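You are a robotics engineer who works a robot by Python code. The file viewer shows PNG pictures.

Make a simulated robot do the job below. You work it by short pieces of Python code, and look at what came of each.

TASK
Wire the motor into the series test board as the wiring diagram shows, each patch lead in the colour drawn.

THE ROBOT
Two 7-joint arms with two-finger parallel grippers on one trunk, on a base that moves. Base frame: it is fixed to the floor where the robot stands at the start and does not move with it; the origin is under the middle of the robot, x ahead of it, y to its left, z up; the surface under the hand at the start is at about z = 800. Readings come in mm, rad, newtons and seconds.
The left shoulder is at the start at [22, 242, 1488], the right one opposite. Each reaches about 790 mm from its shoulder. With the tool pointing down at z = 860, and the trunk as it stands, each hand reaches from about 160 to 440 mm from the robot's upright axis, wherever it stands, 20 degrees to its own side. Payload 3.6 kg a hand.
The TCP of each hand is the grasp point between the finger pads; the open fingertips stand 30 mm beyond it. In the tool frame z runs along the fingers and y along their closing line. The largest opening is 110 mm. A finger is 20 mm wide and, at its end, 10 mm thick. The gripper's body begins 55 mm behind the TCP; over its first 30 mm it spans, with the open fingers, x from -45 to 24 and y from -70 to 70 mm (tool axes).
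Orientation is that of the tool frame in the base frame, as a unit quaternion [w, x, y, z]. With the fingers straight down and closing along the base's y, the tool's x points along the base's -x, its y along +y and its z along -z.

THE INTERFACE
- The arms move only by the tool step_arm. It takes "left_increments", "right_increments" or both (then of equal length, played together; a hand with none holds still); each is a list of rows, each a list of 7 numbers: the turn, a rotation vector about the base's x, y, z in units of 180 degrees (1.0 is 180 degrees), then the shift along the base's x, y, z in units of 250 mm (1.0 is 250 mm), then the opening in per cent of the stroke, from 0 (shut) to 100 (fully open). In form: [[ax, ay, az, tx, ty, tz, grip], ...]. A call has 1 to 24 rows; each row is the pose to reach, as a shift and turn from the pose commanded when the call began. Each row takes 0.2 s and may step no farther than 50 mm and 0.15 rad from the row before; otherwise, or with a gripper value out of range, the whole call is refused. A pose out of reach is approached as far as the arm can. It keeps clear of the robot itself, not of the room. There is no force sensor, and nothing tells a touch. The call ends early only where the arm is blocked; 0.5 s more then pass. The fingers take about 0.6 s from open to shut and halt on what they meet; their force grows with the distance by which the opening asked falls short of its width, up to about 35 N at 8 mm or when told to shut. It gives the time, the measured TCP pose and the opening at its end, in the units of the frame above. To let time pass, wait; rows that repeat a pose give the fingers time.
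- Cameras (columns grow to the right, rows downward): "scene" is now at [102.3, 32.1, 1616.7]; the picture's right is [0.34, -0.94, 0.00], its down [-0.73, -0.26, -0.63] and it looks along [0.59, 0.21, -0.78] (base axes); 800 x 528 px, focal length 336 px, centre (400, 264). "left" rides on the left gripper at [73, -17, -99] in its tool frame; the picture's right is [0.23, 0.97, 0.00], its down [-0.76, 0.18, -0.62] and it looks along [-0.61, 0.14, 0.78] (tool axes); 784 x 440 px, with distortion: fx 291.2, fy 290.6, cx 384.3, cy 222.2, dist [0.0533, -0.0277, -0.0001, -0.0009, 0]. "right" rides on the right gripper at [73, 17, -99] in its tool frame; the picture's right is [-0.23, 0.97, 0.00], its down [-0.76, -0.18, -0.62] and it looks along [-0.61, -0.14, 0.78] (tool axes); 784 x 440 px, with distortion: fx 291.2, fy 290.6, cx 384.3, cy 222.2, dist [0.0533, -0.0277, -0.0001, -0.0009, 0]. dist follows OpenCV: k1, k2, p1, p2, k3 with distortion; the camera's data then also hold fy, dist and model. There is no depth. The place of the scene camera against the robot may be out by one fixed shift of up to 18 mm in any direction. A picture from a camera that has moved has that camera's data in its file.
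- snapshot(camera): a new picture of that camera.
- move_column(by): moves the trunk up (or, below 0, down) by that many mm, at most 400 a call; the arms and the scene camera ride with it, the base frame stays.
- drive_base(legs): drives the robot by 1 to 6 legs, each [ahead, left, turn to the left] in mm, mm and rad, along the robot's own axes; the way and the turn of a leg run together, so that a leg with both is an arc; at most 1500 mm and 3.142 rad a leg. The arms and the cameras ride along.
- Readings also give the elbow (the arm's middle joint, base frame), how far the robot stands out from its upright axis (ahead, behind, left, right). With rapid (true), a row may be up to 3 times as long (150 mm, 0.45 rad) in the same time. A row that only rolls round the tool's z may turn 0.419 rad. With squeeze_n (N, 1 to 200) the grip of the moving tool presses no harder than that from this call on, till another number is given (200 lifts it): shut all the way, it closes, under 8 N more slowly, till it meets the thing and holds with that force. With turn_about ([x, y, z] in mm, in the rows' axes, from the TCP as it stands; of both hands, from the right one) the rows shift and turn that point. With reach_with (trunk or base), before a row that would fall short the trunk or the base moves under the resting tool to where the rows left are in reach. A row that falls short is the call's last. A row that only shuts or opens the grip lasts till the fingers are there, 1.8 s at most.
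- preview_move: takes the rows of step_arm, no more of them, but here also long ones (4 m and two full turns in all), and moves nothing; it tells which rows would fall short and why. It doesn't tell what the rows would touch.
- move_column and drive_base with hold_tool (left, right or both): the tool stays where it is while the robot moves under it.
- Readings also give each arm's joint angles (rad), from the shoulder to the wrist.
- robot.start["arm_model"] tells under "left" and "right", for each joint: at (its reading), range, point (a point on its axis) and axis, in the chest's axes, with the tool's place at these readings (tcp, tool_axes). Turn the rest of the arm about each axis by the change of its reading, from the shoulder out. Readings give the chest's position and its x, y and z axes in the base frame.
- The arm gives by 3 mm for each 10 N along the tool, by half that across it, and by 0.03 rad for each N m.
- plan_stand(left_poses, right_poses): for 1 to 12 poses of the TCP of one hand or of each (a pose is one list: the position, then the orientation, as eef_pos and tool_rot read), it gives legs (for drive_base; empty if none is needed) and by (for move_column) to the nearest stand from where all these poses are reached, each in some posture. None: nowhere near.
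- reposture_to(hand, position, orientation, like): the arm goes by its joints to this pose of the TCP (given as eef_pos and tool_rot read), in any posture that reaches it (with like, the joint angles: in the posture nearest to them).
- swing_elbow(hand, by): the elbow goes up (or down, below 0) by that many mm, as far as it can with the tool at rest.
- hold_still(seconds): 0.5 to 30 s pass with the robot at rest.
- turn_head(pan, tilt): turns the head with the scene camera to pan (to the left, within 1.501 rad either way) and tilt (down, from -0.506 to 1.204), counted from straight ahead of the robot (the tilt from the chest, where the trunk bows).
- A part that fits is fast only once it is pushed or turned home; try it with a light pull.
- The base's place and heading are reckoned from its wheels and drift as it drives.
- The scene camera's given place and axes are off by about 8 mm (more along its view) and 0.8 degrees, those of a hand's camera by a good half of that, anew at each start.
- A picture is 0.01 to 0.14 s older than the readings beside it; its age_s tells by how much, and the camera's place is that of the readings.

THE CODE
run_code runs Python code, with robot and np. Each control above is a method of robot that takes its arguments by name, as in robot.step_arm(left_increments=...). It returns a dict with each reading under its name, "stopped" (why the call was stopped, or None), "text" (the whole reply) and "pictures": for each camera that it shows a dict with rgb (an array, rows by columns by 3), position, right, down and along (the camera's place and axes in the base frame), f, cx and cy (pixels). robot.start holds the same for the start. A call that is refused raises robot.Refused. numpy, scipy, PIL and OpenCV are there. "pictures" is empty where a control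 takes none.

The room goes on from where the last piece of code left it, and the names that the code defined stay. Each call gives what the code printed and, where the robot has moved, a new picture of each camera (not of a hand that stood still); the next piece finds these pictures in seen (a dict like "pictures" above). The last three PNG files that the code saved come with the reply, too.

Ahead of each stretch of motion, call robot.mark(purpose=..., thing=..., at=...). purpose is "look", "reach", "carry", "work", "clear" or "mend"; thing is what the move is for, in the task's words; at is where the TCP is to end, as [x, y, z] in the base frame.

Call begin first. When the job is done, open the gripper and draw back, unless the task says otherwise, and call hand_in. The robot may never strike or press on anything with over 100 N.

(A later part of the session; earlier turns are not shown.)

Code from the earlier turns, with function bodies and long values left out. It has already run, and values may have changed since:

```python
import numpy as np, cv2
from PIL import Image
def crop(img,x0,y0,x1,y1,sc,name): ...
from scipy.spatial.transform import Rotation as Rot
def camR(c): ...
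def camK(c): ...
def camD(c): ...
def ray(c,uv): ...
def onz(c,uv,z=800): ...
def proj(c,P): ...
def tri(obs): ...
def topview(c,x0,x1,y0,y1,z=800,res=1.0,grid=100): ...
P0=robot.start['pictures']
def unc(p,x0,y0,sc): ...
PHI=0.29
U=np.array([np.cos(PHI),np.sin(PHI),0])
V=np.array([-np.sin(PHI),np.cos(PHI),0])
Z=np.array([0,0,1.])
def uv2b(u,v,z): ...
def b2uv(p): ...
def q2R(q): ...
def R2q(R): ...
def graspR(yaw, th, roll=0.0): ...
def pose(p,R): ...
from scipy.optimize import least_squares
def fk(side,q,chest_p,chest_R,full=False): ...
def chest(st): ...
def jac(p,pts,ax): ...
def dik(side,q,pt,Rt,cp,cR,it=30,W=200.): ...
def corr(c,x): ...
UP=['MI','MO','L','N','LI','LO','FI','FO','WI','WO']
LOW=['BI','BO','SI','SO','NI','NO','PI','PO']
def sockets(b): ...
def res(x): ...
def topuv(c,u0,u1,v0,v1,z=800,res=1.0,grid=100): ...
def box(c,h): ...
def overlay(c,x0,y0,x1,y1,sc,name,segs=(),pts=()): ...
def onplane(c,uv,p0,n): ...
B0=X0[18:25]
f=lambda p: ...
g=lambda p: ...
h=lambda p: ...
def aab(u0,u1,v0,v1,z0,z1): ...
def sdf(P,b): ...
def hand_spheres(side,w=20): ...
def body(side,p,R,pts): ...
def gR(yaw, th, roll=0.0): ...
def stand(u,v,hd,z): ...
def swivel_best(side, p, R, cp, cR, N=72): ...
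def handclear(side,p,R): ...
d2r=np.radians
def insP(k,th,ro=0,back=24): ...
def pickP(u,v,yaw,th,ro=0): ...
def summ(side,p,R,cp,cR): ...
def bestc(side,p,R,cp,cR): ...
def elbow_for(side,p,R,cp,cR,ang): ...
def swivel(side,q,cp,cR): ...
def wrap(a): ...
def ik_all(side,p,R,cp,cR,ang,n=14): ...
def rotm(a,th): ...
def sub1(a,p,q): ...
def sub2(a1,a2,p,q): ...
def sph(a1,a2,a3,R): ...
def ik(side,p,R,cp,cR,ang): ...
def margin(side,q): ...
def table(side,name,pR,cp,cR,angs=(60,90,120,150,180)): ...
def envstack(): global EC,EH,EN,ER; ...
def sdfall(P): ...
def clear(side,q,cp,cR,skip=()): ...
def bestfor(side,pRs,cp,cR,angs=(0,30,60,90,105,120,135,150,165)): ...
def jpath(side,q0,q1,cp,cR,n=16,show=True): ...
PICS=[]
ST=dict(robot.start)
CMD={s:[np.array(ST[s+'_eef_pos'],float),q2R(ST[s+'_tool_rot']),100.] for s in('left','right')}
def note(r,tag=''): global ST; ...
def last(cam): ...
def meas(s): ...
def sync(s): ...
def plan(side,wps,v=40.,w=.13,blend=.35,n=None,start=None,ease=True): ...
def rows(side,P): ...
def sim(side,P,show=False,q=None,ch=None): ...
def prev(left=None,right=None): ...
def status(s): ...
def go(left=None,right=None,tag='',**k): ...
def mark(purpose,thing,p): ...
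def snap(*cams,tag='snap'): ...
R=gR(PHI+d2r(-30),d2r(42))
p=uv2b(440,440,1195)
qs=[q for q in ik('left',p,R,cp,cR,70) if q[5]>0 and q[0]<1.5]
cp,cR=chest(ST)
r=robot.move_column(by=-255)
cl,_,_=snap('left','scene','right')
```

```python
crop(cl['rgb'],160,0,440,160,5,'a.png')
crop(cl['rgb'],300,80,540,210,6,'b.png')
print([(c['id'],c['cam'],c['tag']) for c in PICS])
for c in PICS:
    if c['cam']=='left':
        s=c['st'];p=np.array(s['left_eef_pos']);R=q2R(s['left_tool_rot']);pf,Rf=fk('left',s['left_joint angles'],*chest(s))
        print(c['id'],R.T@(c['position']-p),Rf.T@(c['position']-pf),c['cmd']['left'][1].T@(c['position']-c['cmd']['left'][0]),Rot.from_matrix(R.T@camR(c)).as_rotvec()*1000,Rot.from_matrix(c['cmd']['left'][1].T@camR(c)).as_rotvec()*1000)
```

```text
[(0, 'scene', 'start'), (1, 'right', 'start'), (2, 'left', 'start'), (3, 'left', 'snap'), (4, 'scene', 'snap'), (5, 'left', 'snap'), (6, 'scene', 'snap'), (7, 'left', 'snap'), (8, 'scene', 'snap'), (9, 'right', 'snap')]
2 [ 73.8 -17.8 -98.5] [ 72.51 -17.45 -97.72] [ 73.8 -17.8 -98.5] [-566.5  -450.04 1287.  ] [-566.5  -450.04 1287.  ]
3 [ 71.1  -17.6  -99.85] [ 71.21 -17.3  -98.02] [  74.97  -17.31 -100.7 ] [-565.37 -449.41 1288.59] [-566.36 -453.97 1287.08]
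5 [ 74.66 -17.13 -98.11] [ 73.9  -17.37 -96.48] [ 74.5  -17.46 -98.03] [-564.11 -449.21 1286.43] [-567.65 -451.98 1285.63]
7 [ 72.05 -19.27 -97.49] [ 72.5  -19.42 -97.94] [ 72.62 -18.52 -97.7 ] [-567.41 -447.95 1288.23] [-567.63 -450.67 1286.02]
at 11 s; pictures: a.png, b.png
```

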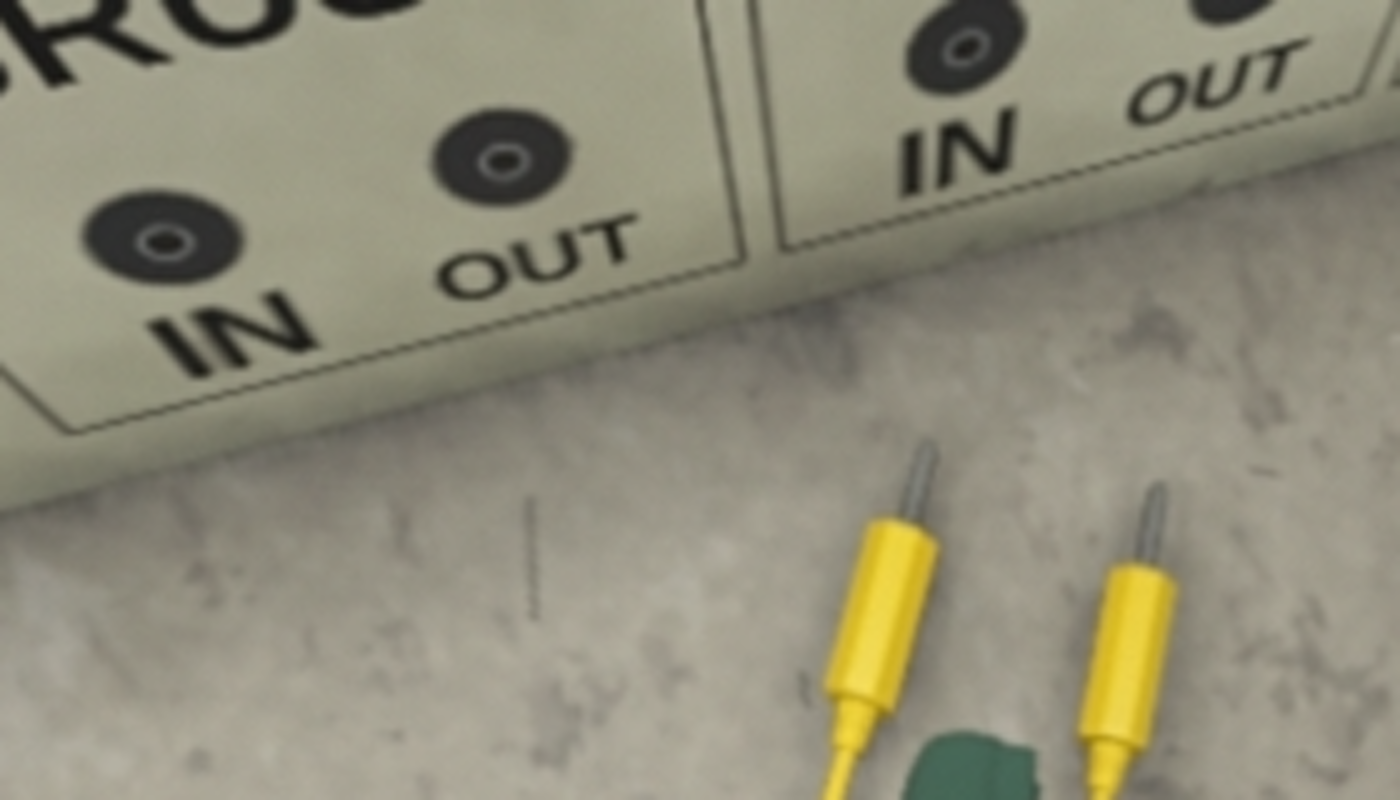

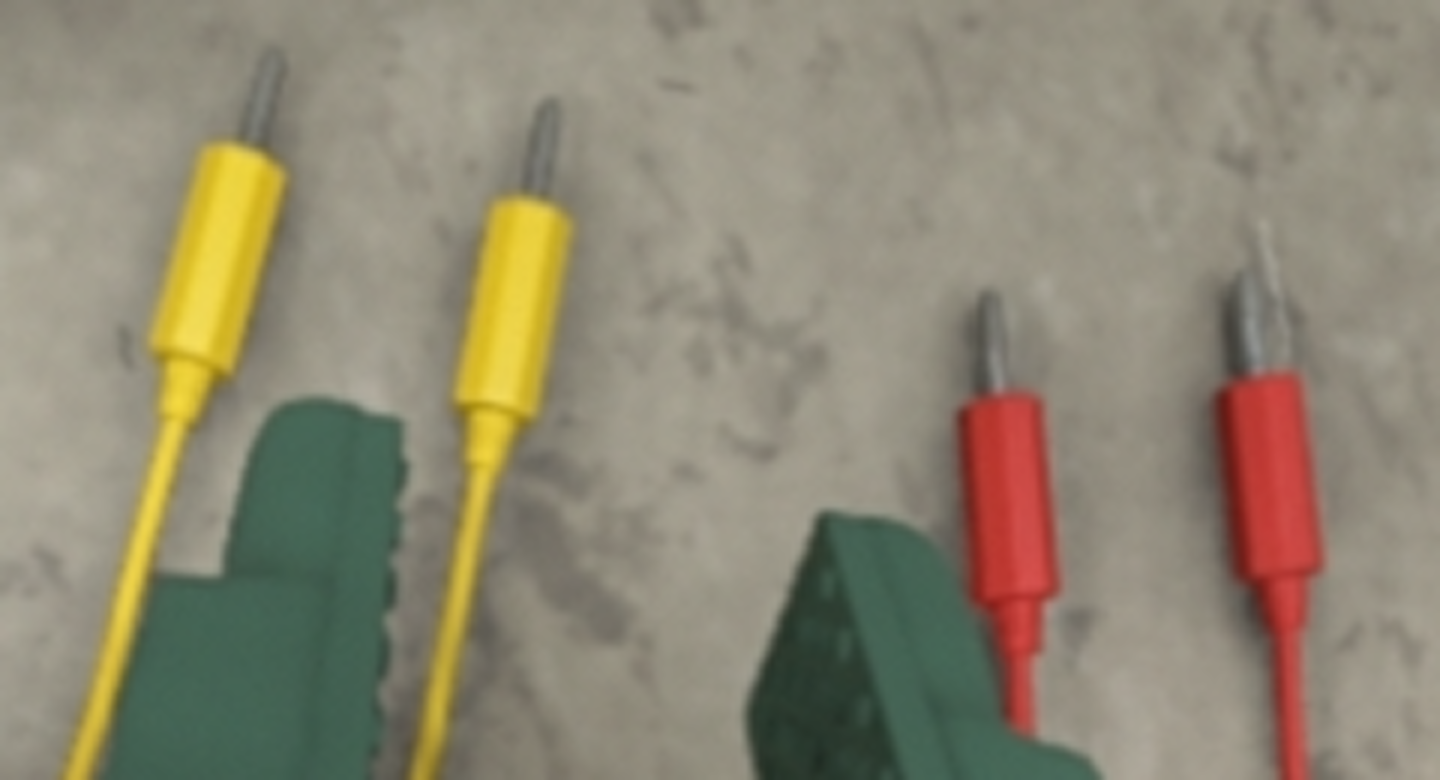

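```python
def zoomgrid(img,x0,y0,w,h,sc,gain=1.,step=10):
    c=cv2.resize(img[y0:y0+h,x0:x0+w],None,fx=sc,fy=sc,interpolation=cv2.INTER_CUBIC);c=np.clip(c.astype(float)*gain,0,255).astype(np.uint8).copy()
    for x in range((x0//step+1)*step,x0+w,step):
        X=int((x-x0+.5)*sc-.5);cv2.line(c,(X,0),(X,8),(255,255,0),1);cv2.putText(c,str(x),(X-12,20),0,.4,(255,255,0),1)
        for y in range((y0//step+1)*step,y0+h,step): cv2.circle(c,(X,int((y-y0+.5)*sc-.5)),1,(255,255,0),-1)
    for y in range((y0//step+1)*step,y0+h,step):
        Y=int((y-y0+.5)*sc-.5);cv2.line(c,(0,Y),(8,Y),(255,255,0),1);cv2.putText(c,str(y),(10,Y+4),0,.4,(255,255,0),1)
    return c
def save(im,n='a.png'): Image.fromarray(im).save(n)
a=np.hstack([zoomgrid(PICS[2]['rgb'],230,115,60,70,10,1.6),zoomgrid(PICS[2]['rgb'],485,170,60,70,10,1.6)])
b=np.hstack([zoomgrid(PICS[7]['rgb'],325,135,60,70,10,1.6),zoomgrid(PICS[7]['rgb'],412,155,60,70,10,1.6)])
save(a,'a.png');save(b,'b.png')
MOUNT={}
for s,sy in(('left',-1),('right',1)):
    c=P0[s];R=np.diag([-1,1,-1.]);Rm=np.array([[-.2277*sy,.9737,0],[-.762,-.1782*sy,-.6227],[-.6063,-.1418*sy,.7825]]).T
    u_,_,vt=np.linalg.svd(Rm);MOUNT[s]=(np.array([73,17.*sy,-99]),u_@vt);print(Rot.from_matrix(MOUNT[s][1]).as_rotvec()*1000)
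def toolcam(s,m=None):
    t,R=m or MOUNT[s];c={k:P0[s][k] for k in('f','fy','cx','cy','dist')};c['position']=t;c['right'],c['down'],c['along']=R.T;return c
for w in(109.9,30.8):
    print(w,proj(toolcam('left'),[[x,y*w/2,30] for y in(-1,1) for x in(10,-10)]))
```

```text
[-566.86 -449.58 1287.04]
[-477.68 -602.29 1724.18]
109.9 [[271.26 136.3 ]
 [271.75 174.27]
 [493.66 183.98]
 [476.96 214.49]]
30.8 [[357.47 155.17]
 [350.9  189.93]
 [419.22 168.4 ]
 [407.94 201.1 ]]
at 11 s; pictures: a.png, b.png
```

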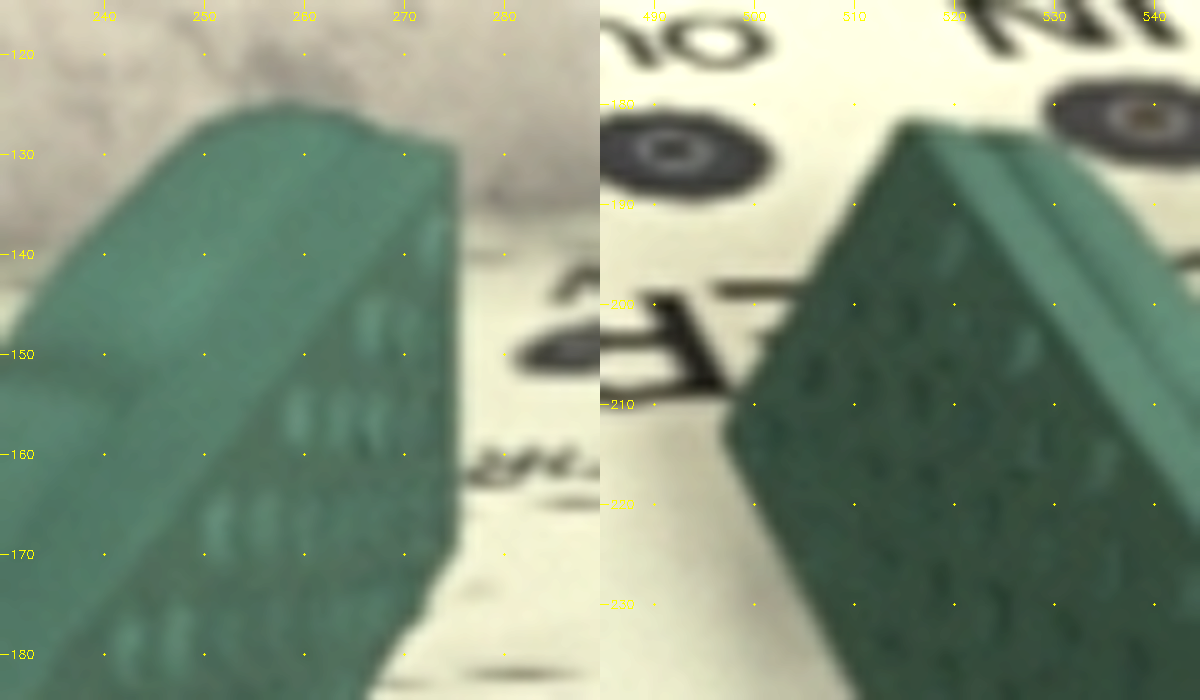

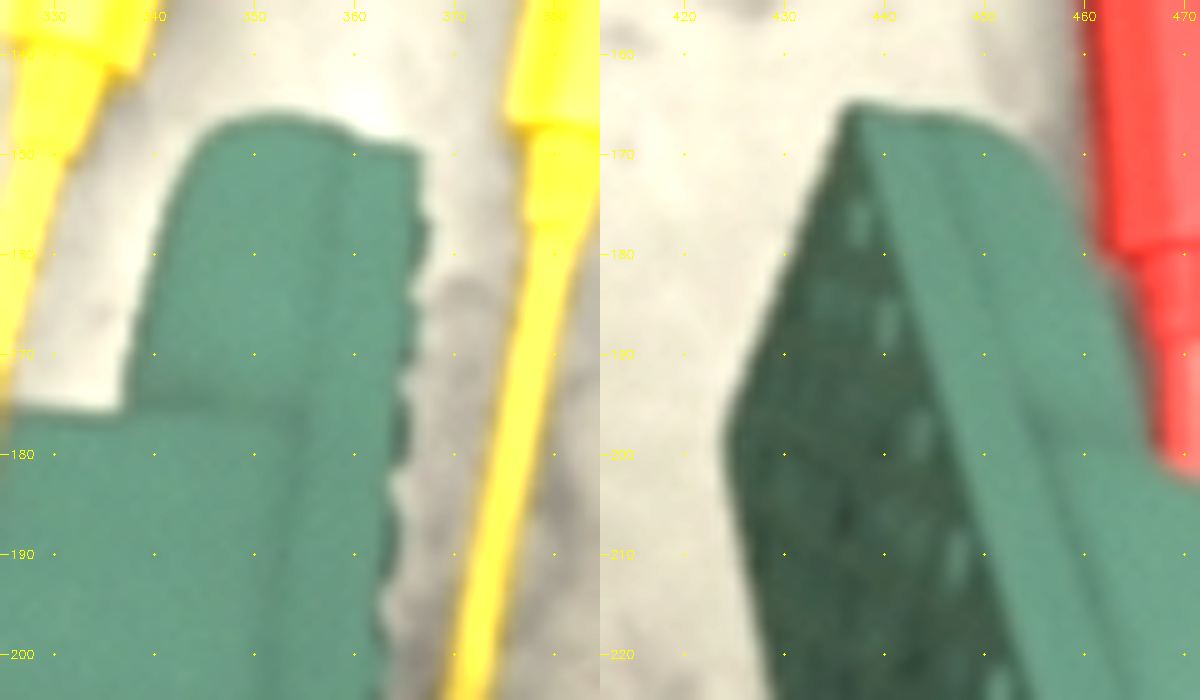

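```python
from scipy.sparse import lil_matrix
FING={'left':[(109.9,-1,1,(275.3,129.7)),(109.9,-1,-1,(275.5,169.5)),(109.9,1,1,(515,181.3)),(109.9,1,-1,(496.8,212.5)),(30.8,-1,1,(366.5,149.3)),(30.8,1,1,(436.3,164.5)),(30.8,1,-1,(424,197.5))]}
def mount(s,x): t,R=MOUNT[s];return t+x[:3],R@Rot.from_rotvec(x[3:6]).as_matrix()
def fres(s,x,e):
    c=toolcam(s,mount(s,x));P=np.array([[sx*(10+e[1]),sy*(w/2+e[0]),30+e[2]] for w,sy,sx,_ in FING[s]])
    return ((proj(c,P)-np.array([f[3] for f in FING[s]]))/.4).ravel()
o=least_squares(lambda x:np.r_[fres('left',x[:6],x[6:]),x[:3]/5,x[3:6]/.007,x[6:]/[1,.5,.5]],np.zeros(9),x_scale='jac');print(o.x[:3],o.x[3:6]*1000,o.x[6:],o.fun[:14]*.4)
HE={'left':o.x[:6].copy(),'right':np.zeros(6)}
def toolprior(c):
    s=c['cam'];t,Rm=MOUNT[s];R1=camR(c)@Rm.T;p1=np.array(c['position'])-R1@t
    p2=np.array(c['st'][s+'_eef_pos']);R2=q2R(c['st'][s+'_tool_rot'])
    return (p1+p2)/2,Rot.from_matrix([R1,R2]).mean().as_matrix()
def withpose(c,p,R,he=None):
    s=c['cam'];t,Rm=mount(s,HE[s] if he is None else he);d={k:c[k] for k in('f','fy','cx','cy','dist','rgb','cam','id','st')}
    d['position']=p+R@t;d['right'],d['down'],d['along']=(R@Rm).T;d['tp']=p;d['tR']=R;return d
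def cam(c): return withpose(c,*c.get('fit',None) or toolprior(c))
BP=np.array(B0);ZT=799.
def bframe(b=None):
    b=BP if b is None else b;return uv2b(b[0],b[1],0),np.array([np.cos(b[2]),np.sin(b[2]),0]),np.array([-np.sin(b[2]),np.cos(b[2]),0])
def patch(c,P,ex,ey,half,res,img=None):
    g=np.arange(-half,half+res/2,res);X,Y=np.meshgrid(g,g);uv=proj(c,P+X[...,None]*ex+Y[...,None]*ey).astype(np.float32)
    ok=uv[...,0].min()>=0 and uv[...,1].min()>=0 and uv[...,0].max()<c['rgb'].shape[1]-1 and uv[...,1].max()<c['rgb'].shape[0]-1
    return cv2.remap(c['rgb'] if img is None else img,uv[...,0],uv[...,1],cv2.INTER_CUBIC),ok
def showsockets(ids,name='a.png'):
    rowsI=[];S=sockets(BP);_,nb,vb=bframe()
    for i in ids:
        c=cam(PICS[i]);rowsI.append(np.hstack([cv2.circle(patch(c,S[k],-vb,-Z,19,.5)[0].copy(),(38,38),1,(255,0,0),-1) for k in UP+LOW]))
    save(np.vstack(rowsI),name)
showsockets([2,3,5,7])
```

```text
[-6.97 -3.94  6.02] [ 0.95 -5.04  2.59] [ 1.11 -0.4  -0.06] [-0.09 -0.03  0.11 -0.47  0.12 -0.39 -0.2  -0.26  0.04  0.38  0.18  0.08 -0.21  0.7 ]
at 11 s; pictures: a.png
```

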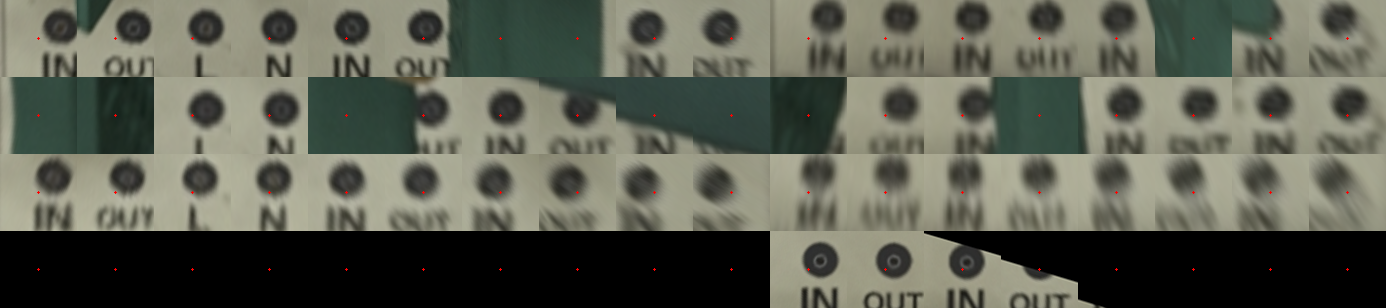

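```python
def gray(im): return im.astype(np.float32).mean(-1)
def subpix(m):
    j,i=np.unravel_index(m.argmax(),m.shape)
    if j in(0,m.shape[0]-1) or i in(0,m.shape[1]-1):return None
    f=lambda a,b,c:.5*(a-c)/(a-2*b+c-1e-12)
    return np.array([i+f(*m[j,i-1:i+2]),j+f(*m[j-1:j+2,i])]),m[j,i]
_g=np.arange(-11.5,11.6,.5);_r=np.hypot(*np.meshgrid(_g,_g));TPL=cv2.GaussianBlur((_r>9).astype(np.float32),(0,0),1.5)
HOLLOW=1.0
def find_sockets(c,search=8,skip=()):
    S=sockets(BP);_,nb,vb=bframe();out={}
    for k in UP+LOW:
        if k in skip:continue
        P=S[k]+nb*HOLLOW;im,_=patch(c,P,-vb,-Z,11.5+search,.5)
        sp=subpix(cv2.matchTemplate(gray(im),TPL,cv2.TM_CCOEFF_NORMED))
        if sp is None or sp[1]<.8:continue
        d=sp[0]*.5-search;Q=P-vb*d[0]-Z*d[1]
        dist=np.linalg.norm(Q-c['position']);inc=((Q-c['position'])@nb)/dist
        if inc<.3:continue
        im,ok=patch(c,Q,-vb,-Z,11.5,.5)
        if not ok:continue
        f=im.astype(float);an=f[(_r>10.5)&(_r<11.6)];inn=f[(_r>4.5)&(_r<7)]
        if np.abs(inn-inn.mean(1,keepdims=True)).max()>14 or (an[:,1]-an[:,0]).max()>18 or np.abs(an[:,0]-an[:,2]).max()>50 or an.mean(1).min()<.5*np.median(an.mean(1)) or inn.mean(1).max()>.75*np.median(an.mean(1)):continue
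        out[k]=proj(c,Q)
    return out
# hand mask in the picture
def handmask(c):
    f=c['rgb'].astype(int);m=((f[...,1]-f[...,0])>10)|((f.max(-1)-f.min(-1))>42)
    s=c['cam'];tc=toolcam(s,mount(s,HE[s]));m=m.astype(np.uint8);w=c['st'][s+'_width']/2
    for cen,hh in(((0,0,-70),(27,72,17)),((0,-w-8,-12),(13,10,44)),((0,w+8,-12),(13,10,44))):
        cv2.fillConvexPoly(m,cv2.convexHull(np.clip(proj(tc,box(cen,hh)[0]),-2000,2000).astype(np.int32)),1)
    m[340:]=1
    return cv2.dilate(m,np.ones((7,7),np.uint8))>0
def hp(g,s=5): g=np.log(g+10);return cv2.GaussianBlur(g,(0,0),.8)-cv2.GaussianBlur(g,(0,0),s)
def ontable(P):
    a=b2uv(P);return (a[...,0]>195)&(a[...,1]<595)&(a[...,1]>-385)&((a[...,0]<568)|((a[...,1]<25)&(a[...,0]<755)))&~((a[...,0]<475)&(a[...,0]>235)&(a[...,1]<205)&(a[...,1]>-262))
def visible(c,P):
    t=np.linspace(.04,.96,40)[:,None];return sdfall(P+t*(c['position']-P))[[EN.index(k) for k in('card','board','strut1','strut1b','strut2','strut2b')]].min()>3
LM=[]  # table landmarks: position, home picture, home pixel
EXv,EYv=-V,-U
def add_landmarks(i,maxd=330,n=40):
    c=cam(PICS[i]);m=handmask(c);g=hp(gray(c['rgb']));mk=(cv2.dilate(m.astype(np.uint8),np.ones((25,25),np.uint8))==0).astype(np.uint8);mk[:20]=0;mk[:,:20]=0;mk[:,-20:]=0
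    mk&=(cv2.erode(gray(c['rgb']),np.ones((25,25)))>55).astype(np.uint8)
    ys,xs=np.mgrid[0:440:4,0:784:4];Pg=onz(c,np.c_[xs.ravel(),ys.ravel()],ZT);good=(ontable(Pg)&(np.linalg.norm(Pg-c['position'],axis=1)<maxd)).reshape(xs.shape)
    mk&=cv2.resize(good.astype(np.uint8),(784,440),interpolation=cv2.INTER_NEAREST)
    pts=cv2.goodFeaturesToTrack(g,n,.03,18,mask=mk,blockSize=11);k=0
    for uv in ([] if pts is None else pts[:,0]):
        P=onz(c,uv,ZT)
        if not visible(c,P) or any(np.linalg.norm(P-l['P'])<14 for l in LM):continue
        LM.append({'P':P,'home':i,'uv':uv.astype(float)});PICS[i].setdefault('lm',{})[len(LM)-1]=uv.astype(float);k+=1
    return k
def find_landmarks(c,search=6,thr=.72):
    out={};m=handmask(c).astype(np.float32);homes={}
    for j,l in enumerate(LM):
        if l['home']==c['id']:out[j]=l['uv'];continue
        P=l['P'];dist=np.linalg.norm(P-c['position'])
        if dist>520:continue
        mm,ok=patch(c,P,EXv,EYv,11,2,img=m)
        if not ok or mm.max()>.3 or not visible(c,P):continue
        h=homes.get(l['home']) or homes.setdefault(l['home'],cam(PICS[l['home']]));Ph=onz(h,l['uv'],P[2])
        bl=max(.8,dist/291/.5*.55)
        T_=np.log(gray(patch(h,Ph,EXv,EYv,16,.5)[0])+10);I_=np.log(gray(patch(c,P,EXv,EYv,16+search,.5)[0])+10)
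        T_=(cv2.GaussianBlur(T_,(0,0),bl)-cv2.GaussianBlur(T_,(0,0),8))[10:-10,10:-10];I_=(cv2.GaussianBlur(I_,(0,0),1.)-cv2.GaussianBlur(I_,(0,0),8))[10:-10,10:-10]
        sp=subpix(cv2.matchTemplate(I_,T_,cv2.TM_CCOEFF_NORMED))
        if sp is None or sp[1]<thr:continue
        d=sp[0]*.5-search;out[j]=proj(c,P+EXv*d[0]+EYv*d[1])
    return out
FE={'left':np.array([1.1,-.4,0]),'right':np.array([1.1,-.4,0])}
def bundle(ids,verbose=True):
    global BP,ZT
    cnt={}
    for i in ids:
        for j in PICS[i].get('lm',{}):cnt[j]=cnt.get(j,0)+1
    js=[j for j in cnt if cnt[j]>1];ji={j:k for k,j in enumerate(js)};pri=[toolprior(PICS[i]) for i in ids];n=len(ids)
    x0=np.r_[HE['left'],FE['left'],BP,ZT,np.zeros(6*n),np.array([LM[j]['P'][:2] for j in js]).ravel()];G=17
    for a,i in enumerate(ids):
        if 'fit' in PICS[i]: x0[G+6*a:G+6*a+6]=np.r_[PICS[i]['fit'][0]-pri[a][0],Rot.from_matrix(PICS[i]['fit'][1]@pri[a][1].T).as_rotvec()]
    obs=[(list(PICS[i].get('sk',{})),[j for j in PICS[i].get('lm',{}) if j in ji]) for i in ids]
    def f(x,sp=None):
        S=sockets(x[9:16]);nb=bframe(x[9:16])[1];L=np.c_[x[G+6*n:].reshape(-1,2),np.full(len(js),x[16])]
        r=[fres('left',x[:6],x[6:9]),x[:3]/6,x[3:6]/.007,(x[6:9]-[1,0,0])/[1,.5,.7]];dep=[list(range(9))]*(len(r[0])+9)
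        for a,i in enumerate(ids):
            d=x[G+6*a:G+6*a+6];c=withpose(PICS[i],pri[a][0]+d[:3],Rot.from_rotvec(d[3:]).as_matrix()@pri[a][1],x[:6]);ks,ls=obs[a];own=list(range(G+6*a,G+6*a+6))
            r+=[d[:3]/.6,d[3:]/.0015]
            if ks:r.append(((proj(c,[S[k]+nb*HOLLOW for k in ks])-[PICS[i]['sk'][k] for k in ks])/.3).ravel())
            if ls:r.append(((proj(c,L[[ji[j] for j in ls]])-[PICS[i]['lm'][j] for j in ls])/.35).ravel())
            if sp is not None:
                dep+=[own]*6+[list(range(6))+list(range(9,16))+own]*(2*len(ks))
                for j in ls:dep+=[list(range(6))+[16]+own+[G+6*n+2*ji[j],G+6*n+2*ji[j]+1]]*2
        r=np.concatenate(r)
        if sp is not None:
            M=lil_matrix((len(r),len(x)))
            for a,dd in enumerate(dep):M[a,dd]=1
            return M
        return r
    from scipy.optimize._numdiff import approx_derivative,group_columns
    M=f(x0,1).tocsr();grp=group_columns(M);x=x0.copy()
    for it in range(8):
        r=f(x);J=approx_derivative(f,x,method='2-point',abs_step=1e-5,f0=r,sparsity=(M,grp)).toarray();w=1/np.sqrt(1+(r/2.5)**2) if it>1 else np.ones(len(r))
        H=(J*w[:,None]**2).T@J;x=x-np.linalg.solve(H+1e-6*np.eye(len(x)),J.T@(w*w*r))
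    r=f(x);sd=np.sqrt(np.diag(np.linalg.inv(H+1e-6*np.eye(len(x)))))
    HE['left']=x[:6].copy();FE['left']=x[6:9].copy();BP=x[9:16].copy();ZT=x[16]
    for a,i in enumerate(ids): d=x[G+6*a:G+6*a+6];PICS[i]['fit']=(pri[a][0]+d[:3],Rot.from_rotvec(d[3:]).as_matrix()@pri[a][1])
    for j,l in enumerate(LM): l['P']=np.r_[x[G+6*n+2*ji[j]:G+6*n+2*ji[j]+2],ZT] if j in ji else onz(cam(PICS[l['home']]),l['uv'],ZT)
    if verbose:
        print('HE',x[:3],x[3:6]*1000,'sd',sd[:3],sd[3:6]*1000,'FE',x[6:9]);print('board',BP[:2],'%.4f'%BP[2],BP[3:],'sd',sd[9:16],'ZT %.2f +- %.2f'%(ZT,sd[16]),'rms %.2f'%np.sqrt(np.mean(r**2)),'n',len(r),'out',(np.abs(r)>4).sum())
        for a,i in enumerate(ids):d=x[G+6*a:G+6*a+6];print(i,len(obs[a][0]),len(obs[a][1]),d[:3],d[3:]*1000)
IDS=[2,3,5,7]
for i in IDS: PICS[i]['sk']=find_sockets(cam(PICS[i]),14)
bundle(IDS)
print(add_landmarks(7,n=60),len(LM))
for rep in range(2):
    for i in IDS: c=cam(PICS[i]);PICS[i]['sk']=find_sockets(c,5);PICS[i]['lm']=find_landmarks(c,8,.65)
    bundle(IDS)
showsockets(IDS)
```

```text
HE [-7.55 -4.58  5.82] [ 4.13 -0.15  3.84] sd [0.31 0.22 0.79] [1.35 1.31 1.4 ] FE [ 1.11 -0.41 -0.15]
board [589.45 323.13] 0.3017 [967.61 846.86 110.69  44.16] sd [1.02 0.69 0.   1.45 1.88 0.5  0.26] ZT 799.00 +- 1000.00 rms 0.41 n 115 out 0
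2 13 0 [-0.15 -0.07  0.31] [-0.32  0.05 -0.04]
3 8 0 [0.16 0.32 0.04] [ 0.7  -0.26 -0.01]
5 11 0 [ 0.06  0.15 -0.08] [ 0.09 -0.49  0.38]
7 2 0 [-0.07 -0.41 -0.26] [-0.43  0.22 -0.18]
56 56
HE [-7.61 -4.57  5.78] [ 4.5  -0.13  3.95] sd [0.3  0.19 0.79] [1.28 1.11 1.39] FE [ 1.1  -0.41 -0.18]
board [589.03 323.36] 0.3015 [968.13 847.51 110.49  44.08] sd [0.77 0.59 0.   1.16 1.46 0.39 0.2 ] ZT 797.51 +- 1.56 rms 0.26 n 303 out 0
2 13 47 [-0.25 -0.04  0.49] [-0.27  0.22 -0.17]
3 8 0 [0.23 0.33 0.08] [ 0.77 -0.4  -0.  ]
5 11 0 [-0.03  0.12 -0.17] [ 0.1  -0.15  0.24]
7 2 47 [ 0.05 -0.42 -0.38] [-0.44 -0.08  0.07]
HE [-7.61 -4.57  5.78] [ 4.5  -0.14  3.96] sd [0.3  0.19 0.79] [1.28 1.11 1.39] FE [ 1.1  -0.41 -0.18]
board [589.02 323.36] 0.3014 [968.14 847.52 110.49  44.07] sd [0.77 0.59 0.   1.16 1.46 0.39 0.2 ] ZT 797.50 +- 1.56 rms 0.26 n 303 out 0
2 13 47 [-0.25 -0.04  0.5 ] [-0.26  0.23 -0.19]
3 8 0 [0.23 0.34 0.08] [ 0.78 -0.4  -0.  ]
5 11 0 [-0.04  0.12 -0.17] [ 0.1  -0.14  0.24]
7 2 47 [ 0.05 -0.43 -0.38] [-0.43 -0.08  0.09]
at 11 s; pictures: a.png
```

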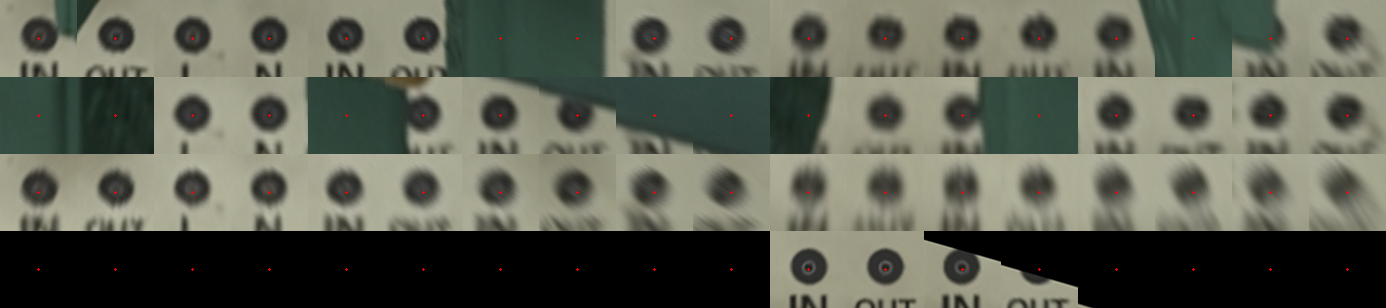

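```python
def colscore(rgb,col):
    f=rgb.astype(np.float32);r,g,b=f[...,0],f[...,1],f[...,2];s=r+g+b+30
    if col=='y':return np.clip(((r+g)/2-b)/s*1/.30-.15,-.2,1.2)*(r>g-5)
    if col=='r':return np.clip((r-(g+b)/2)/s/.40-.08,-.2,1.2)
    if col=='b':return np.clip((b-r)/s/.33+.1,-.2,1.2)
    if col=='k':return np.clip((125-f.mean(-1))/75,0,1)
PL_={'L':30.,'R':6.2,'P':18.}
def plugverts(F,d,up=Z,L=None,R=None):
    # F: centre of the barrel's front face, d: toward the pin
    L=L or PL_['L'];R=R or PL_['R'];e1=np.cross(d,up);e1/=np.linalg.norm(e1);e2=np.cross(e1,d);a=(np.arange(16))*np.pi/8
    ring=R*(np.cos(a)[:,None]*e1+np.sin(a)[:,None]*e2);return np.r_[F+ring,F-d*L+ring]
def outline(c,F,d,L=None,R=None,n=2.):
    Vv=plugverts(F,d,L=L,R=R);uv=proj(c,Vv);h=cv2.convexHull(uv.astype(np.float32),returnPoints=False)[:,0];cen=uv.mean(0);out=[]
    for a,b in zip(h,np.roll(h,-1)):
        e=uv[b]-uv[a];l=np.linalg.norm(e)
        if l<.3:continue
        nn=np.array([e[1],-e[0]])/l;nn*=np.sign(nn@(uv[a]-cen));k=max(1,int(l/n))
        for t in(np.arange(k)+.5)/k:out.append((a,b,t,nn,min(1,l/k/n)))
    return out,uv
from scipy.ndimage import map_coordinates
def edgefit(c,col,par2pose,x0,prior=None,mask=None,its=(7,5,3,2.5),size=False):
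    sc=colscore(c['rgb'],col);x=np.array(x0,float)
    f=c['rgb'].astype(int);green=cv2.dilate((((f[...,1]-f[...,0])>12)&(f[...,1]>f[...,2])).astype(np.uint8),np.ones((3,3))).astype(np.float32)
    if mask is not None:green=np.maximum(green,mask.astype(np.float32))
    for rad in its:
        ps=par2pose(x);ol,uv=outline(c,*ps);A=np.array([o[0] for o in ol]);B=np.array([o[1] for o in ol]);t=np.array([o[2] for o in ol])[:,None];N=np.array([o[3] for o in ol]);wt=np.array([o[4] for o in ol])
        P=uv[A]*(1-t)+uv[B]*t;s=np.arange(-rad-1,rad+1.01,.25);Q=P[:,None]+s[None,:,None]*N[:,None]
        pr=map_coordinates(sc,[Q[...,1],Q[...,0]],order=1,mode='nearest');gm=map_coordinates(green,[Q[...,1],Q[...,0]],order=1,mode='nearest')
        gr=-(pr[:,8:]-pr[:,:-8]);ss=s[4:-4];j=(gr*np.exp(-(ss/rad/2)**2)).argmax(1);off=np.zeros(len(P));ok=np.zeros(len(P),bool)
        for i in range(len(P)):
            lo,hi=max(0,j[i]-4),min(len(s),j[i]+13);seg=pr[i,lo:hi]
            if gr[i,j[i]]<.22 or gm[i,lo:hi].max()>.3:continue
            g=np.clip(-(np.diff(seg)),0,None);off[i]=(g*(s[lo:hi][1:]-.125)).sum()/g.sum();ok[i]=True
        if ok.sum()<6:return x,None
        Tg=(P+off[:,None]*N)[ok]
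        def res(x):
            ps=par2pose(x);u=proj(c,plugverts(ps[0],ps[1],Z,*ps[2:]));r=(((u[A]*(1-t)+u[B]*t)[ok]-Tg)*N[ok]).sum(1)*np.sqrt(wt[ok])/.35
            return r if prior is None else np.r_[r,prior(x)]
        o=least_squares(res,x,loss='soft_l1',x_scale='jac');x=o.x
    return x,dict(n=int(ok.sum()),N=len(ok),rms=round(float(np.sqrt(np.mean(o.fun[:ok.sum()]**2))*.35),2),pts=Tg)
def dirv(yaw,pit=0): return np.array([np.cos(yaw)*np.cos(pit),np.sin(yaw)*np.cos(pit),np.sin(pit)])
def showplug(c,F,d,info=None,half=45,sc=6,extra=(),gain=1.):
    cen=proj(c,F-d*5).round().astype(int);x0=int(np.clip(cen[0]-half,0,c['rgb'].shape[1]-2*half));y0=int(np.clip(cen[1]-half,0,c['rgb'].shape[0]-2*half))
    im=cv2.resize(c['rgb'][y0:y0+2*half,x0:x0+2*half],None,fx=sc,fy=sc,interpolation=cv2.INTER_CUBIC);im=np.clip(im*float(gain),0,255).astype(np.uint8);g=lambda uv:((uv-(x0,y0)+.5)*sc-.5).round().astype(np.int32)
    cv2.polylines(im,[cv2.convexHull(g(proj(c,plugverts(F,d))))],True,(255,0,255),1);cv2.circle(im,tuple(map(int,g(proj(c,F+d*PL_['P'])))),2,(255,0,255),-1)
    if info:
        for q in g(info['pts']):cv2.circle(im,tuple(map(int,q)),1,(0,255,255),-1)
    for p in extra:cv2.drawMarker(im,tuple(map(int,g(proj(c,p)))),(0,255,0),cv2.MARKER_CROSS,9,1)
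    return im
c=cam(PICS[7]);ims=[]
for col,a,b,tip in(('y',(532,205),(497,410),(548,98)),('y',(243,158),(193,360),(275,45)),('r',(1000,400),(1015,595),(990,290))):
    A,Bk,Tp=[onz(c,unc(p,300,80,6),ZT+6) for p in(a,b,tip)];yaw=np.arctan2(*(A-Bk)[1::-1])
    x,info=edgefit(c,col,lambda x:(np.r_[x[:2],ZT+6],dirv(x[2]),x[3],x[4]),[*A[:2],yaw,30,6]);F=np.r_[x[:2],ZT+6]
    print(b2uv(F),np.degrees(x[2]-PHI),x[3:],info['n'],info['N'],info['rms'],'pin',(Tp-F)@dirv(x[2]),np.cross(dirv(x[2]),Tp-F)[2]);ims.append(showplug(c,F,dirv(x[2]),info,half=38))
save(np.hstack(ims))
```

```text
[525.05 389.42 803.5 ] -30.68917609628211 [29.61  6.16] 45 48 0.21 pin 17.945522934081943 0.562066994197306
[543.7  426.42 803.5 ] -34.606767258826444 [29.61  6.21] 47 49 0.21 pin 18.150590563169555 0.31015872357157726
[476.79 330.3  803.5 ] -15.661185025158623 [29.88  6.14] 41 48 0.19 pin 17.84646012563346 -0.12793839640854474
at 11 s; pictures: a.png
```

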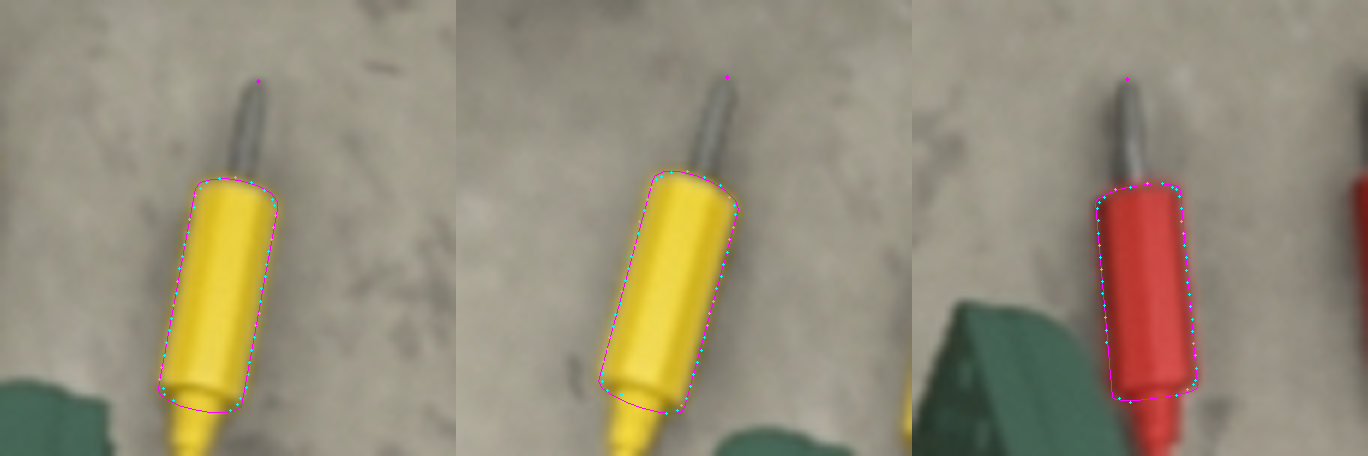

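```python
PL_.update(L=29.9,R=6.2)
def findplug(c,col,F0,yaw0,its=(7,5,3,2.5),free=False):
    z=ZT+6
    if free: x,info=edgefit(c,col,lambda x:(x[:3],dirv(x[3],x[4])),[*F0[:2],z,yaw0,0],its=its,prior=lambda x:np.r_[(x[2]-z)/4,x[4]/.15]);return x[:3],x[3],info,x[4]
    x,info=edgefit(c,col,lambda x:(np.r_[x[:2],z],dirv(x[2])),[*F0[:2],yaw0],its=its);return np.r_[x[:2],z],x[2],info
CORN=np.array([-10,0,30.])
def graspose(F,yaw,th=42,ro=0,back=19,gap=.8):
    R=gR(yaw,d2r(th),d2r(ro));d=dirv(yaw);R0=gR(yaw,d2r(th));dz=6-gap
    dz-=max(0,abs(np.sin(d2r(ro)))*11-.5)
    g=CORN+R0.T@(Z*dz)   # point of the tool that lies on the plug's axis
    return F-d*back-R@g,R
F,yaw,info=findplug(cam(PICS[7]),'y',uv2b(525,389.4,0),PHI-d2r(30.7));print(b2uv(F),np.degrees(yaw-PHI))
pg,Rg=graspose(F,yaw)
P=plan('left',[(pg+Z*22,Rg,24)],v=30)
sim('left',P);prev(P);mark('reach','yellow patch lead',pg);go(P,tag='pre')
def look(side='left',search=5,add=False):
    c0=snap(side);c=cam(c0);c0['sk']=find_sockets(c,search);c0['lm']=find_landmarks(c,search);return c0
c0=look();IDS.append(c0['id']);bundle(IDS);print(add_landmarks(c0['id']))
c=cam(c0);F,yaw,info=findplug(c,'y',F,yaw);print(b2uv(F),np.degrees(yaw-PHI),info['n'],info['rms']);save(showplug(c,F,dirv(yaw),info,half=60))
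```

```text
[525.13 389.43 803.5 ] -30.562548365602545
sim left 5 rows; worst (53.9, 'button', 'hand', 4) margin 0.30 err 0.0 q [-0.53  0.88  0.44  1.71 -1.96  0.84 -0.86] swivel 78
preview: every row is in reach
left t 12.7 uv [498.2 404.9 848.8] err [ 0.5 -0.5 -0.5] [ 5. -2. -4.] w 26.9 q [-0.54  0.89  0.44  1.7  -1.95  0.83 -0.86] sw 78 (54.4, 'button', 'hand') chest [  39.7   -0.1 1233.3]
HE [-7.63 -4.56  5.7 ] [ 4.57 -0.17  4.05] sd [0.29 0.18 0.77] [1.18 1.02 1.38] FE [ 1.1  -0.42 -0.28]
board [588.52 323.64] 0.3013 [969.   848.74 110.18  43.95] sd [0.59 0.47 0.   0.92 1.05 0.28 0.15] ZT 798.94 +- 1.08 rms 0.26 n 363 out 0
2 13 47 [-0.3  -0.04  0.58] [-0.35  0.22 -0.25]
3 8 0 [0.38 0.34 0.07] [ 0.87 -0.63  0.07]
5 11 0 [-0.03  0.02 -0.28] [ 0.   -0.08  0.15]
7 2 51 [ 0.05 -0.52  0.17] [-0.64 -0.25 -0.04]
10 1 22 [-0.09  0.16 -0.53] [ 0.25 -0.1   0.15]
20
[524.44 389.52 804.94] -30.823151855550478 69 0.58
at 13 s; pictures: scene, left, a.png
```

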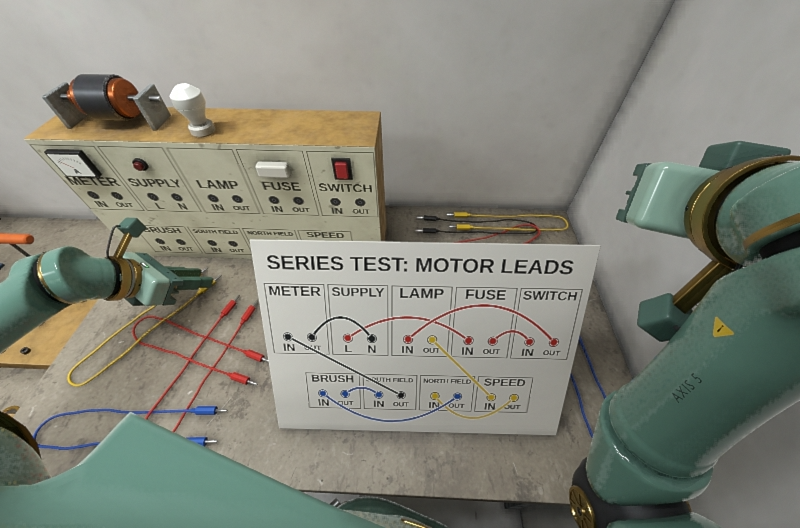

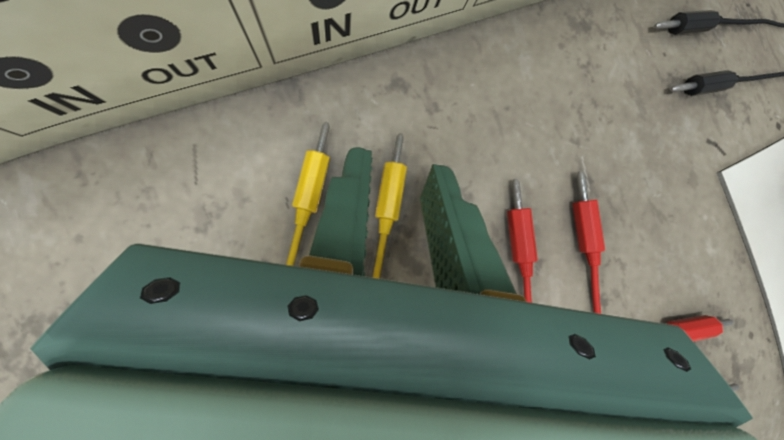

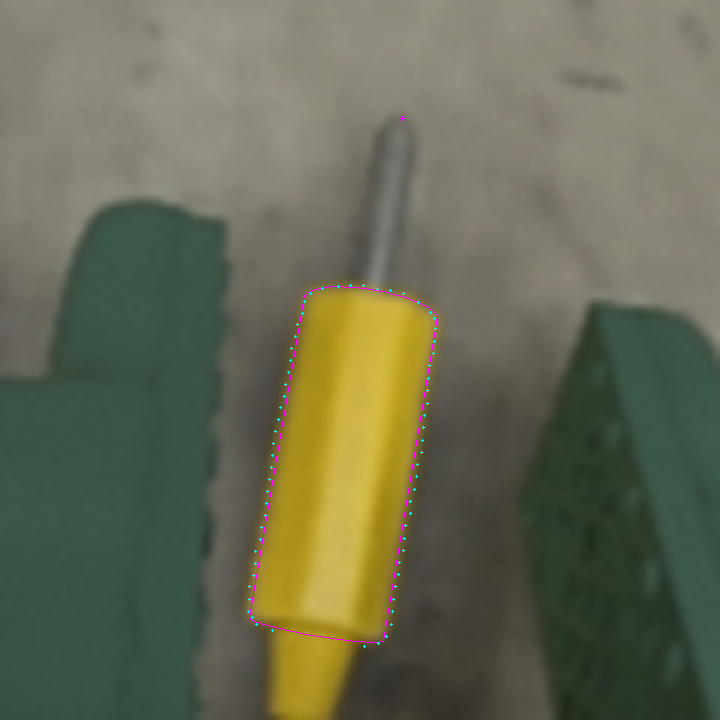

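```python
def colscore(rgb,col):
    f=rgb.astype(np.float32);r,g,b=f[...,0],f[...,1],f[...,2]
    if col=='y':return np.clip((r-b)/130,-.1,1.3)
    if col=='r':return np.clip((r-g)/110,-.1,1.3)
    if col=='b':return np.clip((b-r)/100,-.2,1.3)
    if col=='k':return np.clip((150-f.mean(-1))/90,0,1.4)
import inspect
def bundle(ids,verbose=True,side='left',fixboard=False):
    global BP,ZT
    cnt={}
    for i in ids:
        for j in PICS[i].get('lm',{}):cnt[j]=cnt.get(j,0)+1
    js=[j for j in cnt if cnt[j]>1];ji={j:k for k,j in enumerate(js)};pri=[toolprior(PICS[i]) for i in ids];n=len(ids)
    x0=np.r_[HE[side],FE[side],BP,ZT,np.zeros(6*n),np.array([LM[j]['P'][:2] for j in js]).ravel()];G=17;BP0=BP.copy()
    for a,i in enumerate(ids):
        if 'fit' in PICS[i]: x0[G+6*a:G+6*a+6]=np.r_[PICS[i]['fit'][0]-pri[a][0],Rot.from_matrix(PICS[i]['fit'][1]@pri[a][1].T).as_rotvec()]
    obs=[(list(PICS[i].get('sk',{})),[j for j in PICS[i].get('lm',{}) if j in ji]) for i in ids]
    def f(x,sp=None):
        S=sockets(x[9:16]);nb=bframe(x[9:16])[1];L=np.c_[x[G+6*n:].reshape(-1,2),np.full(len(js),x[16])]
        r=[fres(side,x[:6],x[6:9]),x[:3]/6,x[3:6]/.007,(x[6:9]-[1.1,-.4,0])/[.5,.3,.6],np.array([(x[14]-110)/.08,(x[15]-44)/.05,(x[12]-x[13]-120)/.1,(x[13]-x[16]-50)/.3,(x[16]-800)/2]),(x[9:12]-BP0[:3])/[30,30,.05]];dep=[list(range(G))]*sum(map(len,r))
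        for a,i in enumerate(ids):
            d=x[G+6*a:G+6*a+6];c=withpose(PICS[i],pri[a][0]+d[:3],Rot.from_rotvec(d[3:]).as_matrix()@pri[a][1],x[:6]);ks,ls=obs[a];own=list(range(G+6*a,G+6*a+6))
            r+=[d[:3]/.6,d[3:]/.0015]
            if ks:r.append(((proj(c,[S[k]+nb*HOLLOW for k in ks])-[PICS[i]['sk'][k] for k in ks])/.2).ravel())
            if ls:r.append(((proj(c,L[[ji[j] for j in ls]])-[PICS[i]['lm'][j] for j in ls])/.25).ravel())
            if sp is not None:
                dep+=[own]*6+[list(range(6))+list(range(9,16))+own]*(2*len(ks))
                for j in ls:dep+=[list(range(6))+[16]+own+[G+6*n+2*ji[j],G+6*n+2*ji[j]+1]]*2
        r=np.concatenate(r)
        if sp is not None:
            M=lil_matrix((len(r),len(x)))
            for a,dd in enumerate(dep):M[a,dd]=1
            return M
        return r
    from scipy.optimize._numdiff import approx_derivative,group_columns
    M=f(x0,1).tocsr();grp=group_columns(M);x=x0.copy()
    for it in range(6):
        r=f(x);J=approx_derivative(f,x,method='2-point',abs_step=1e-5,f0=r,sparsity=(M,grp)).toarray();w=1/np.sqrt(1+(r/2.5)**2) if it>1 else np.ones(len(r))
        H=(J*w[:,None]**2).T@J;x=x-np.linalg.solve(H+1e-6*np.eye(len(x)),J.T@(w*w*r))
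    r=f(x);sd=np.sqrt(np.diag(np.linalg.inv(H+1e-6*np.eye(len(x)))))
    HE[side]=x[:6].copy();FE[side]=x[6:9].copy();BP=x[9:16].copy();ZT=x[16]
    for a,i in enumerate(ids): d=x[G+6*a:G+6*a+6];PICS[i]['fit']=(pri[a][0]+d[:3],Rot.from_rotvec(d[3:]).as_matrix()@pri[a][1])
    for j,l in enumerate(LM):
        if j in ji:l['P']=np.r_[x[G+6*n+2*ji[j]:G+6*n+2*ji[j]+2],ZT]
        elif l['home'] in ids:l['P']=onz(cam(PICS[l['home']]),l['uv'],ZT)
    if verbose:
        print('HE',x[:3],x[3:6]*1000,'sd',sd[:3],'FE',x[6:9]);print('board',BP[:2],'%.4f'%BP[2],BP[3:],'ZT %.2f +- %.2f'%(ZT,sd[16]),'rms %.2f'%np.sqrt(np.mean(r**2)),'n',len(r),'out',(np.abs(r)>4).sum())
        for a,i in list(enumerate(ids))[-2:]:d=x[G+6*a:G+6*a+6];print(i,len(obs[a][0]),len(obs[a][1]),d[:3],d[3:]*1000)
bundle(IDS)
for i in(7,10):
    c=cam(PICS[i]);x,info=edgefit(c,'y',lambda x:(np.r_[x[:2],ZT+6],dirv(x[2]),x[3],x[4]),[*F[:2],yaw,30,6]);print(b2uv(np.r_[x[:2],0]),np.degrees(x[2]-PHI),x[3:],info['rms'])
F,yaw,info=findplug(c,'y',F,yaw);pg,Rg=graspose(F,yaw,gap=1.0)
def rel(side,c0,p,R):
    # commanded pose that brings the tool, as located in picture c0, to p,R
    tp,tR=c0['fit'] if 'fit' in c0 else toolprior(c0);cp_,cR_=c0['cmd'][side][:2]
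    return cp_+(p-tp),R@tR.T@cR_
pc,Rc=rel('left',c0,pg,Rg);print(pc-pg)
P=plan('left',[(pc,Rc,22)],v=12);go(P,tag='down')
c0=look();IDS.append(c0['id']);bundle(IDS);c=cam(c0)
F,yaw,info=findplug(c,'y',F,yaw);print(b2uv(F),np.degrees(yaw-PHI),info['n'],info['rms'],'corner over table',(c['tp']+c['tR']@CORN)[2]-ZT,'plug in tool',c['tR'].T@(F-c['tp']),c['tR'].T@dirv(yaw));save(showplug(c,F,dirv(yaw),info,half=60))
```

```text
HE [-7.64 -4.54  5.71] [ 4.63 -0.32  4.14] sd [0.27 0.16 0.66] FE [ 1.1  -0.43 -0.26]
board [588.29 323.8 ] 0.3013 [969.32 849.28 110.03  43.97] ZT 799.34 +- 0.71 rms 0.31 n 371 out 0
7 2 51 [ 0.05 -0.56  0.33] [-0.53 -0.44  0.02]
10 1 22 [-0.13  0.16 -0.27] [ 0.29 -0.22  0.11]
[524.37 389.72   0.  ] -30.731468664859104 [29.28  5.97] 0.24
[524.26 389.6    0.  ] -31.09550335397504 [29.44  6.23] 0.19
[-0.75 -0.85  1.81]
left t 13.9 uv [497.  405.5 830.8] err [ 0.6  0.5 -0.3] [-1.  1.  1.] w 24.1 q [-0.5   0.87  0.39  1.66 -1.92  0.81 -0.91] sw 78 (42.1, 'table', 'hand') chest [  39.8   -0.1 1233.3]
HE [-7.67 -4.52  5.62] [ 4.78 -0.43  4.24] sd [0.26 0.16 0.66] FE [ 1.09 -0.43 -0.36]
board [588.31 323.72] 0.3012 [969.52 849.49 110.02  43.97] ZT 799.57 +- 0.68 rms 0.32 n 479 out 0
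10 1 36 [-0.    0.08 -0.1 ] [0.2  0.15 0.09]
11 0 37 [-0.41  0.28 -0.59] [ 0.37 -0.52 -0.08]
[524.4  389.42 805.57] -31.2668153609746 76 0.24 corner over table 1.5931354234522814 plug in tool [ 6.73 -0.12 39.13] [0.74 0.01 0.67]
at 14 s; pictures: scene, left, a.png
```

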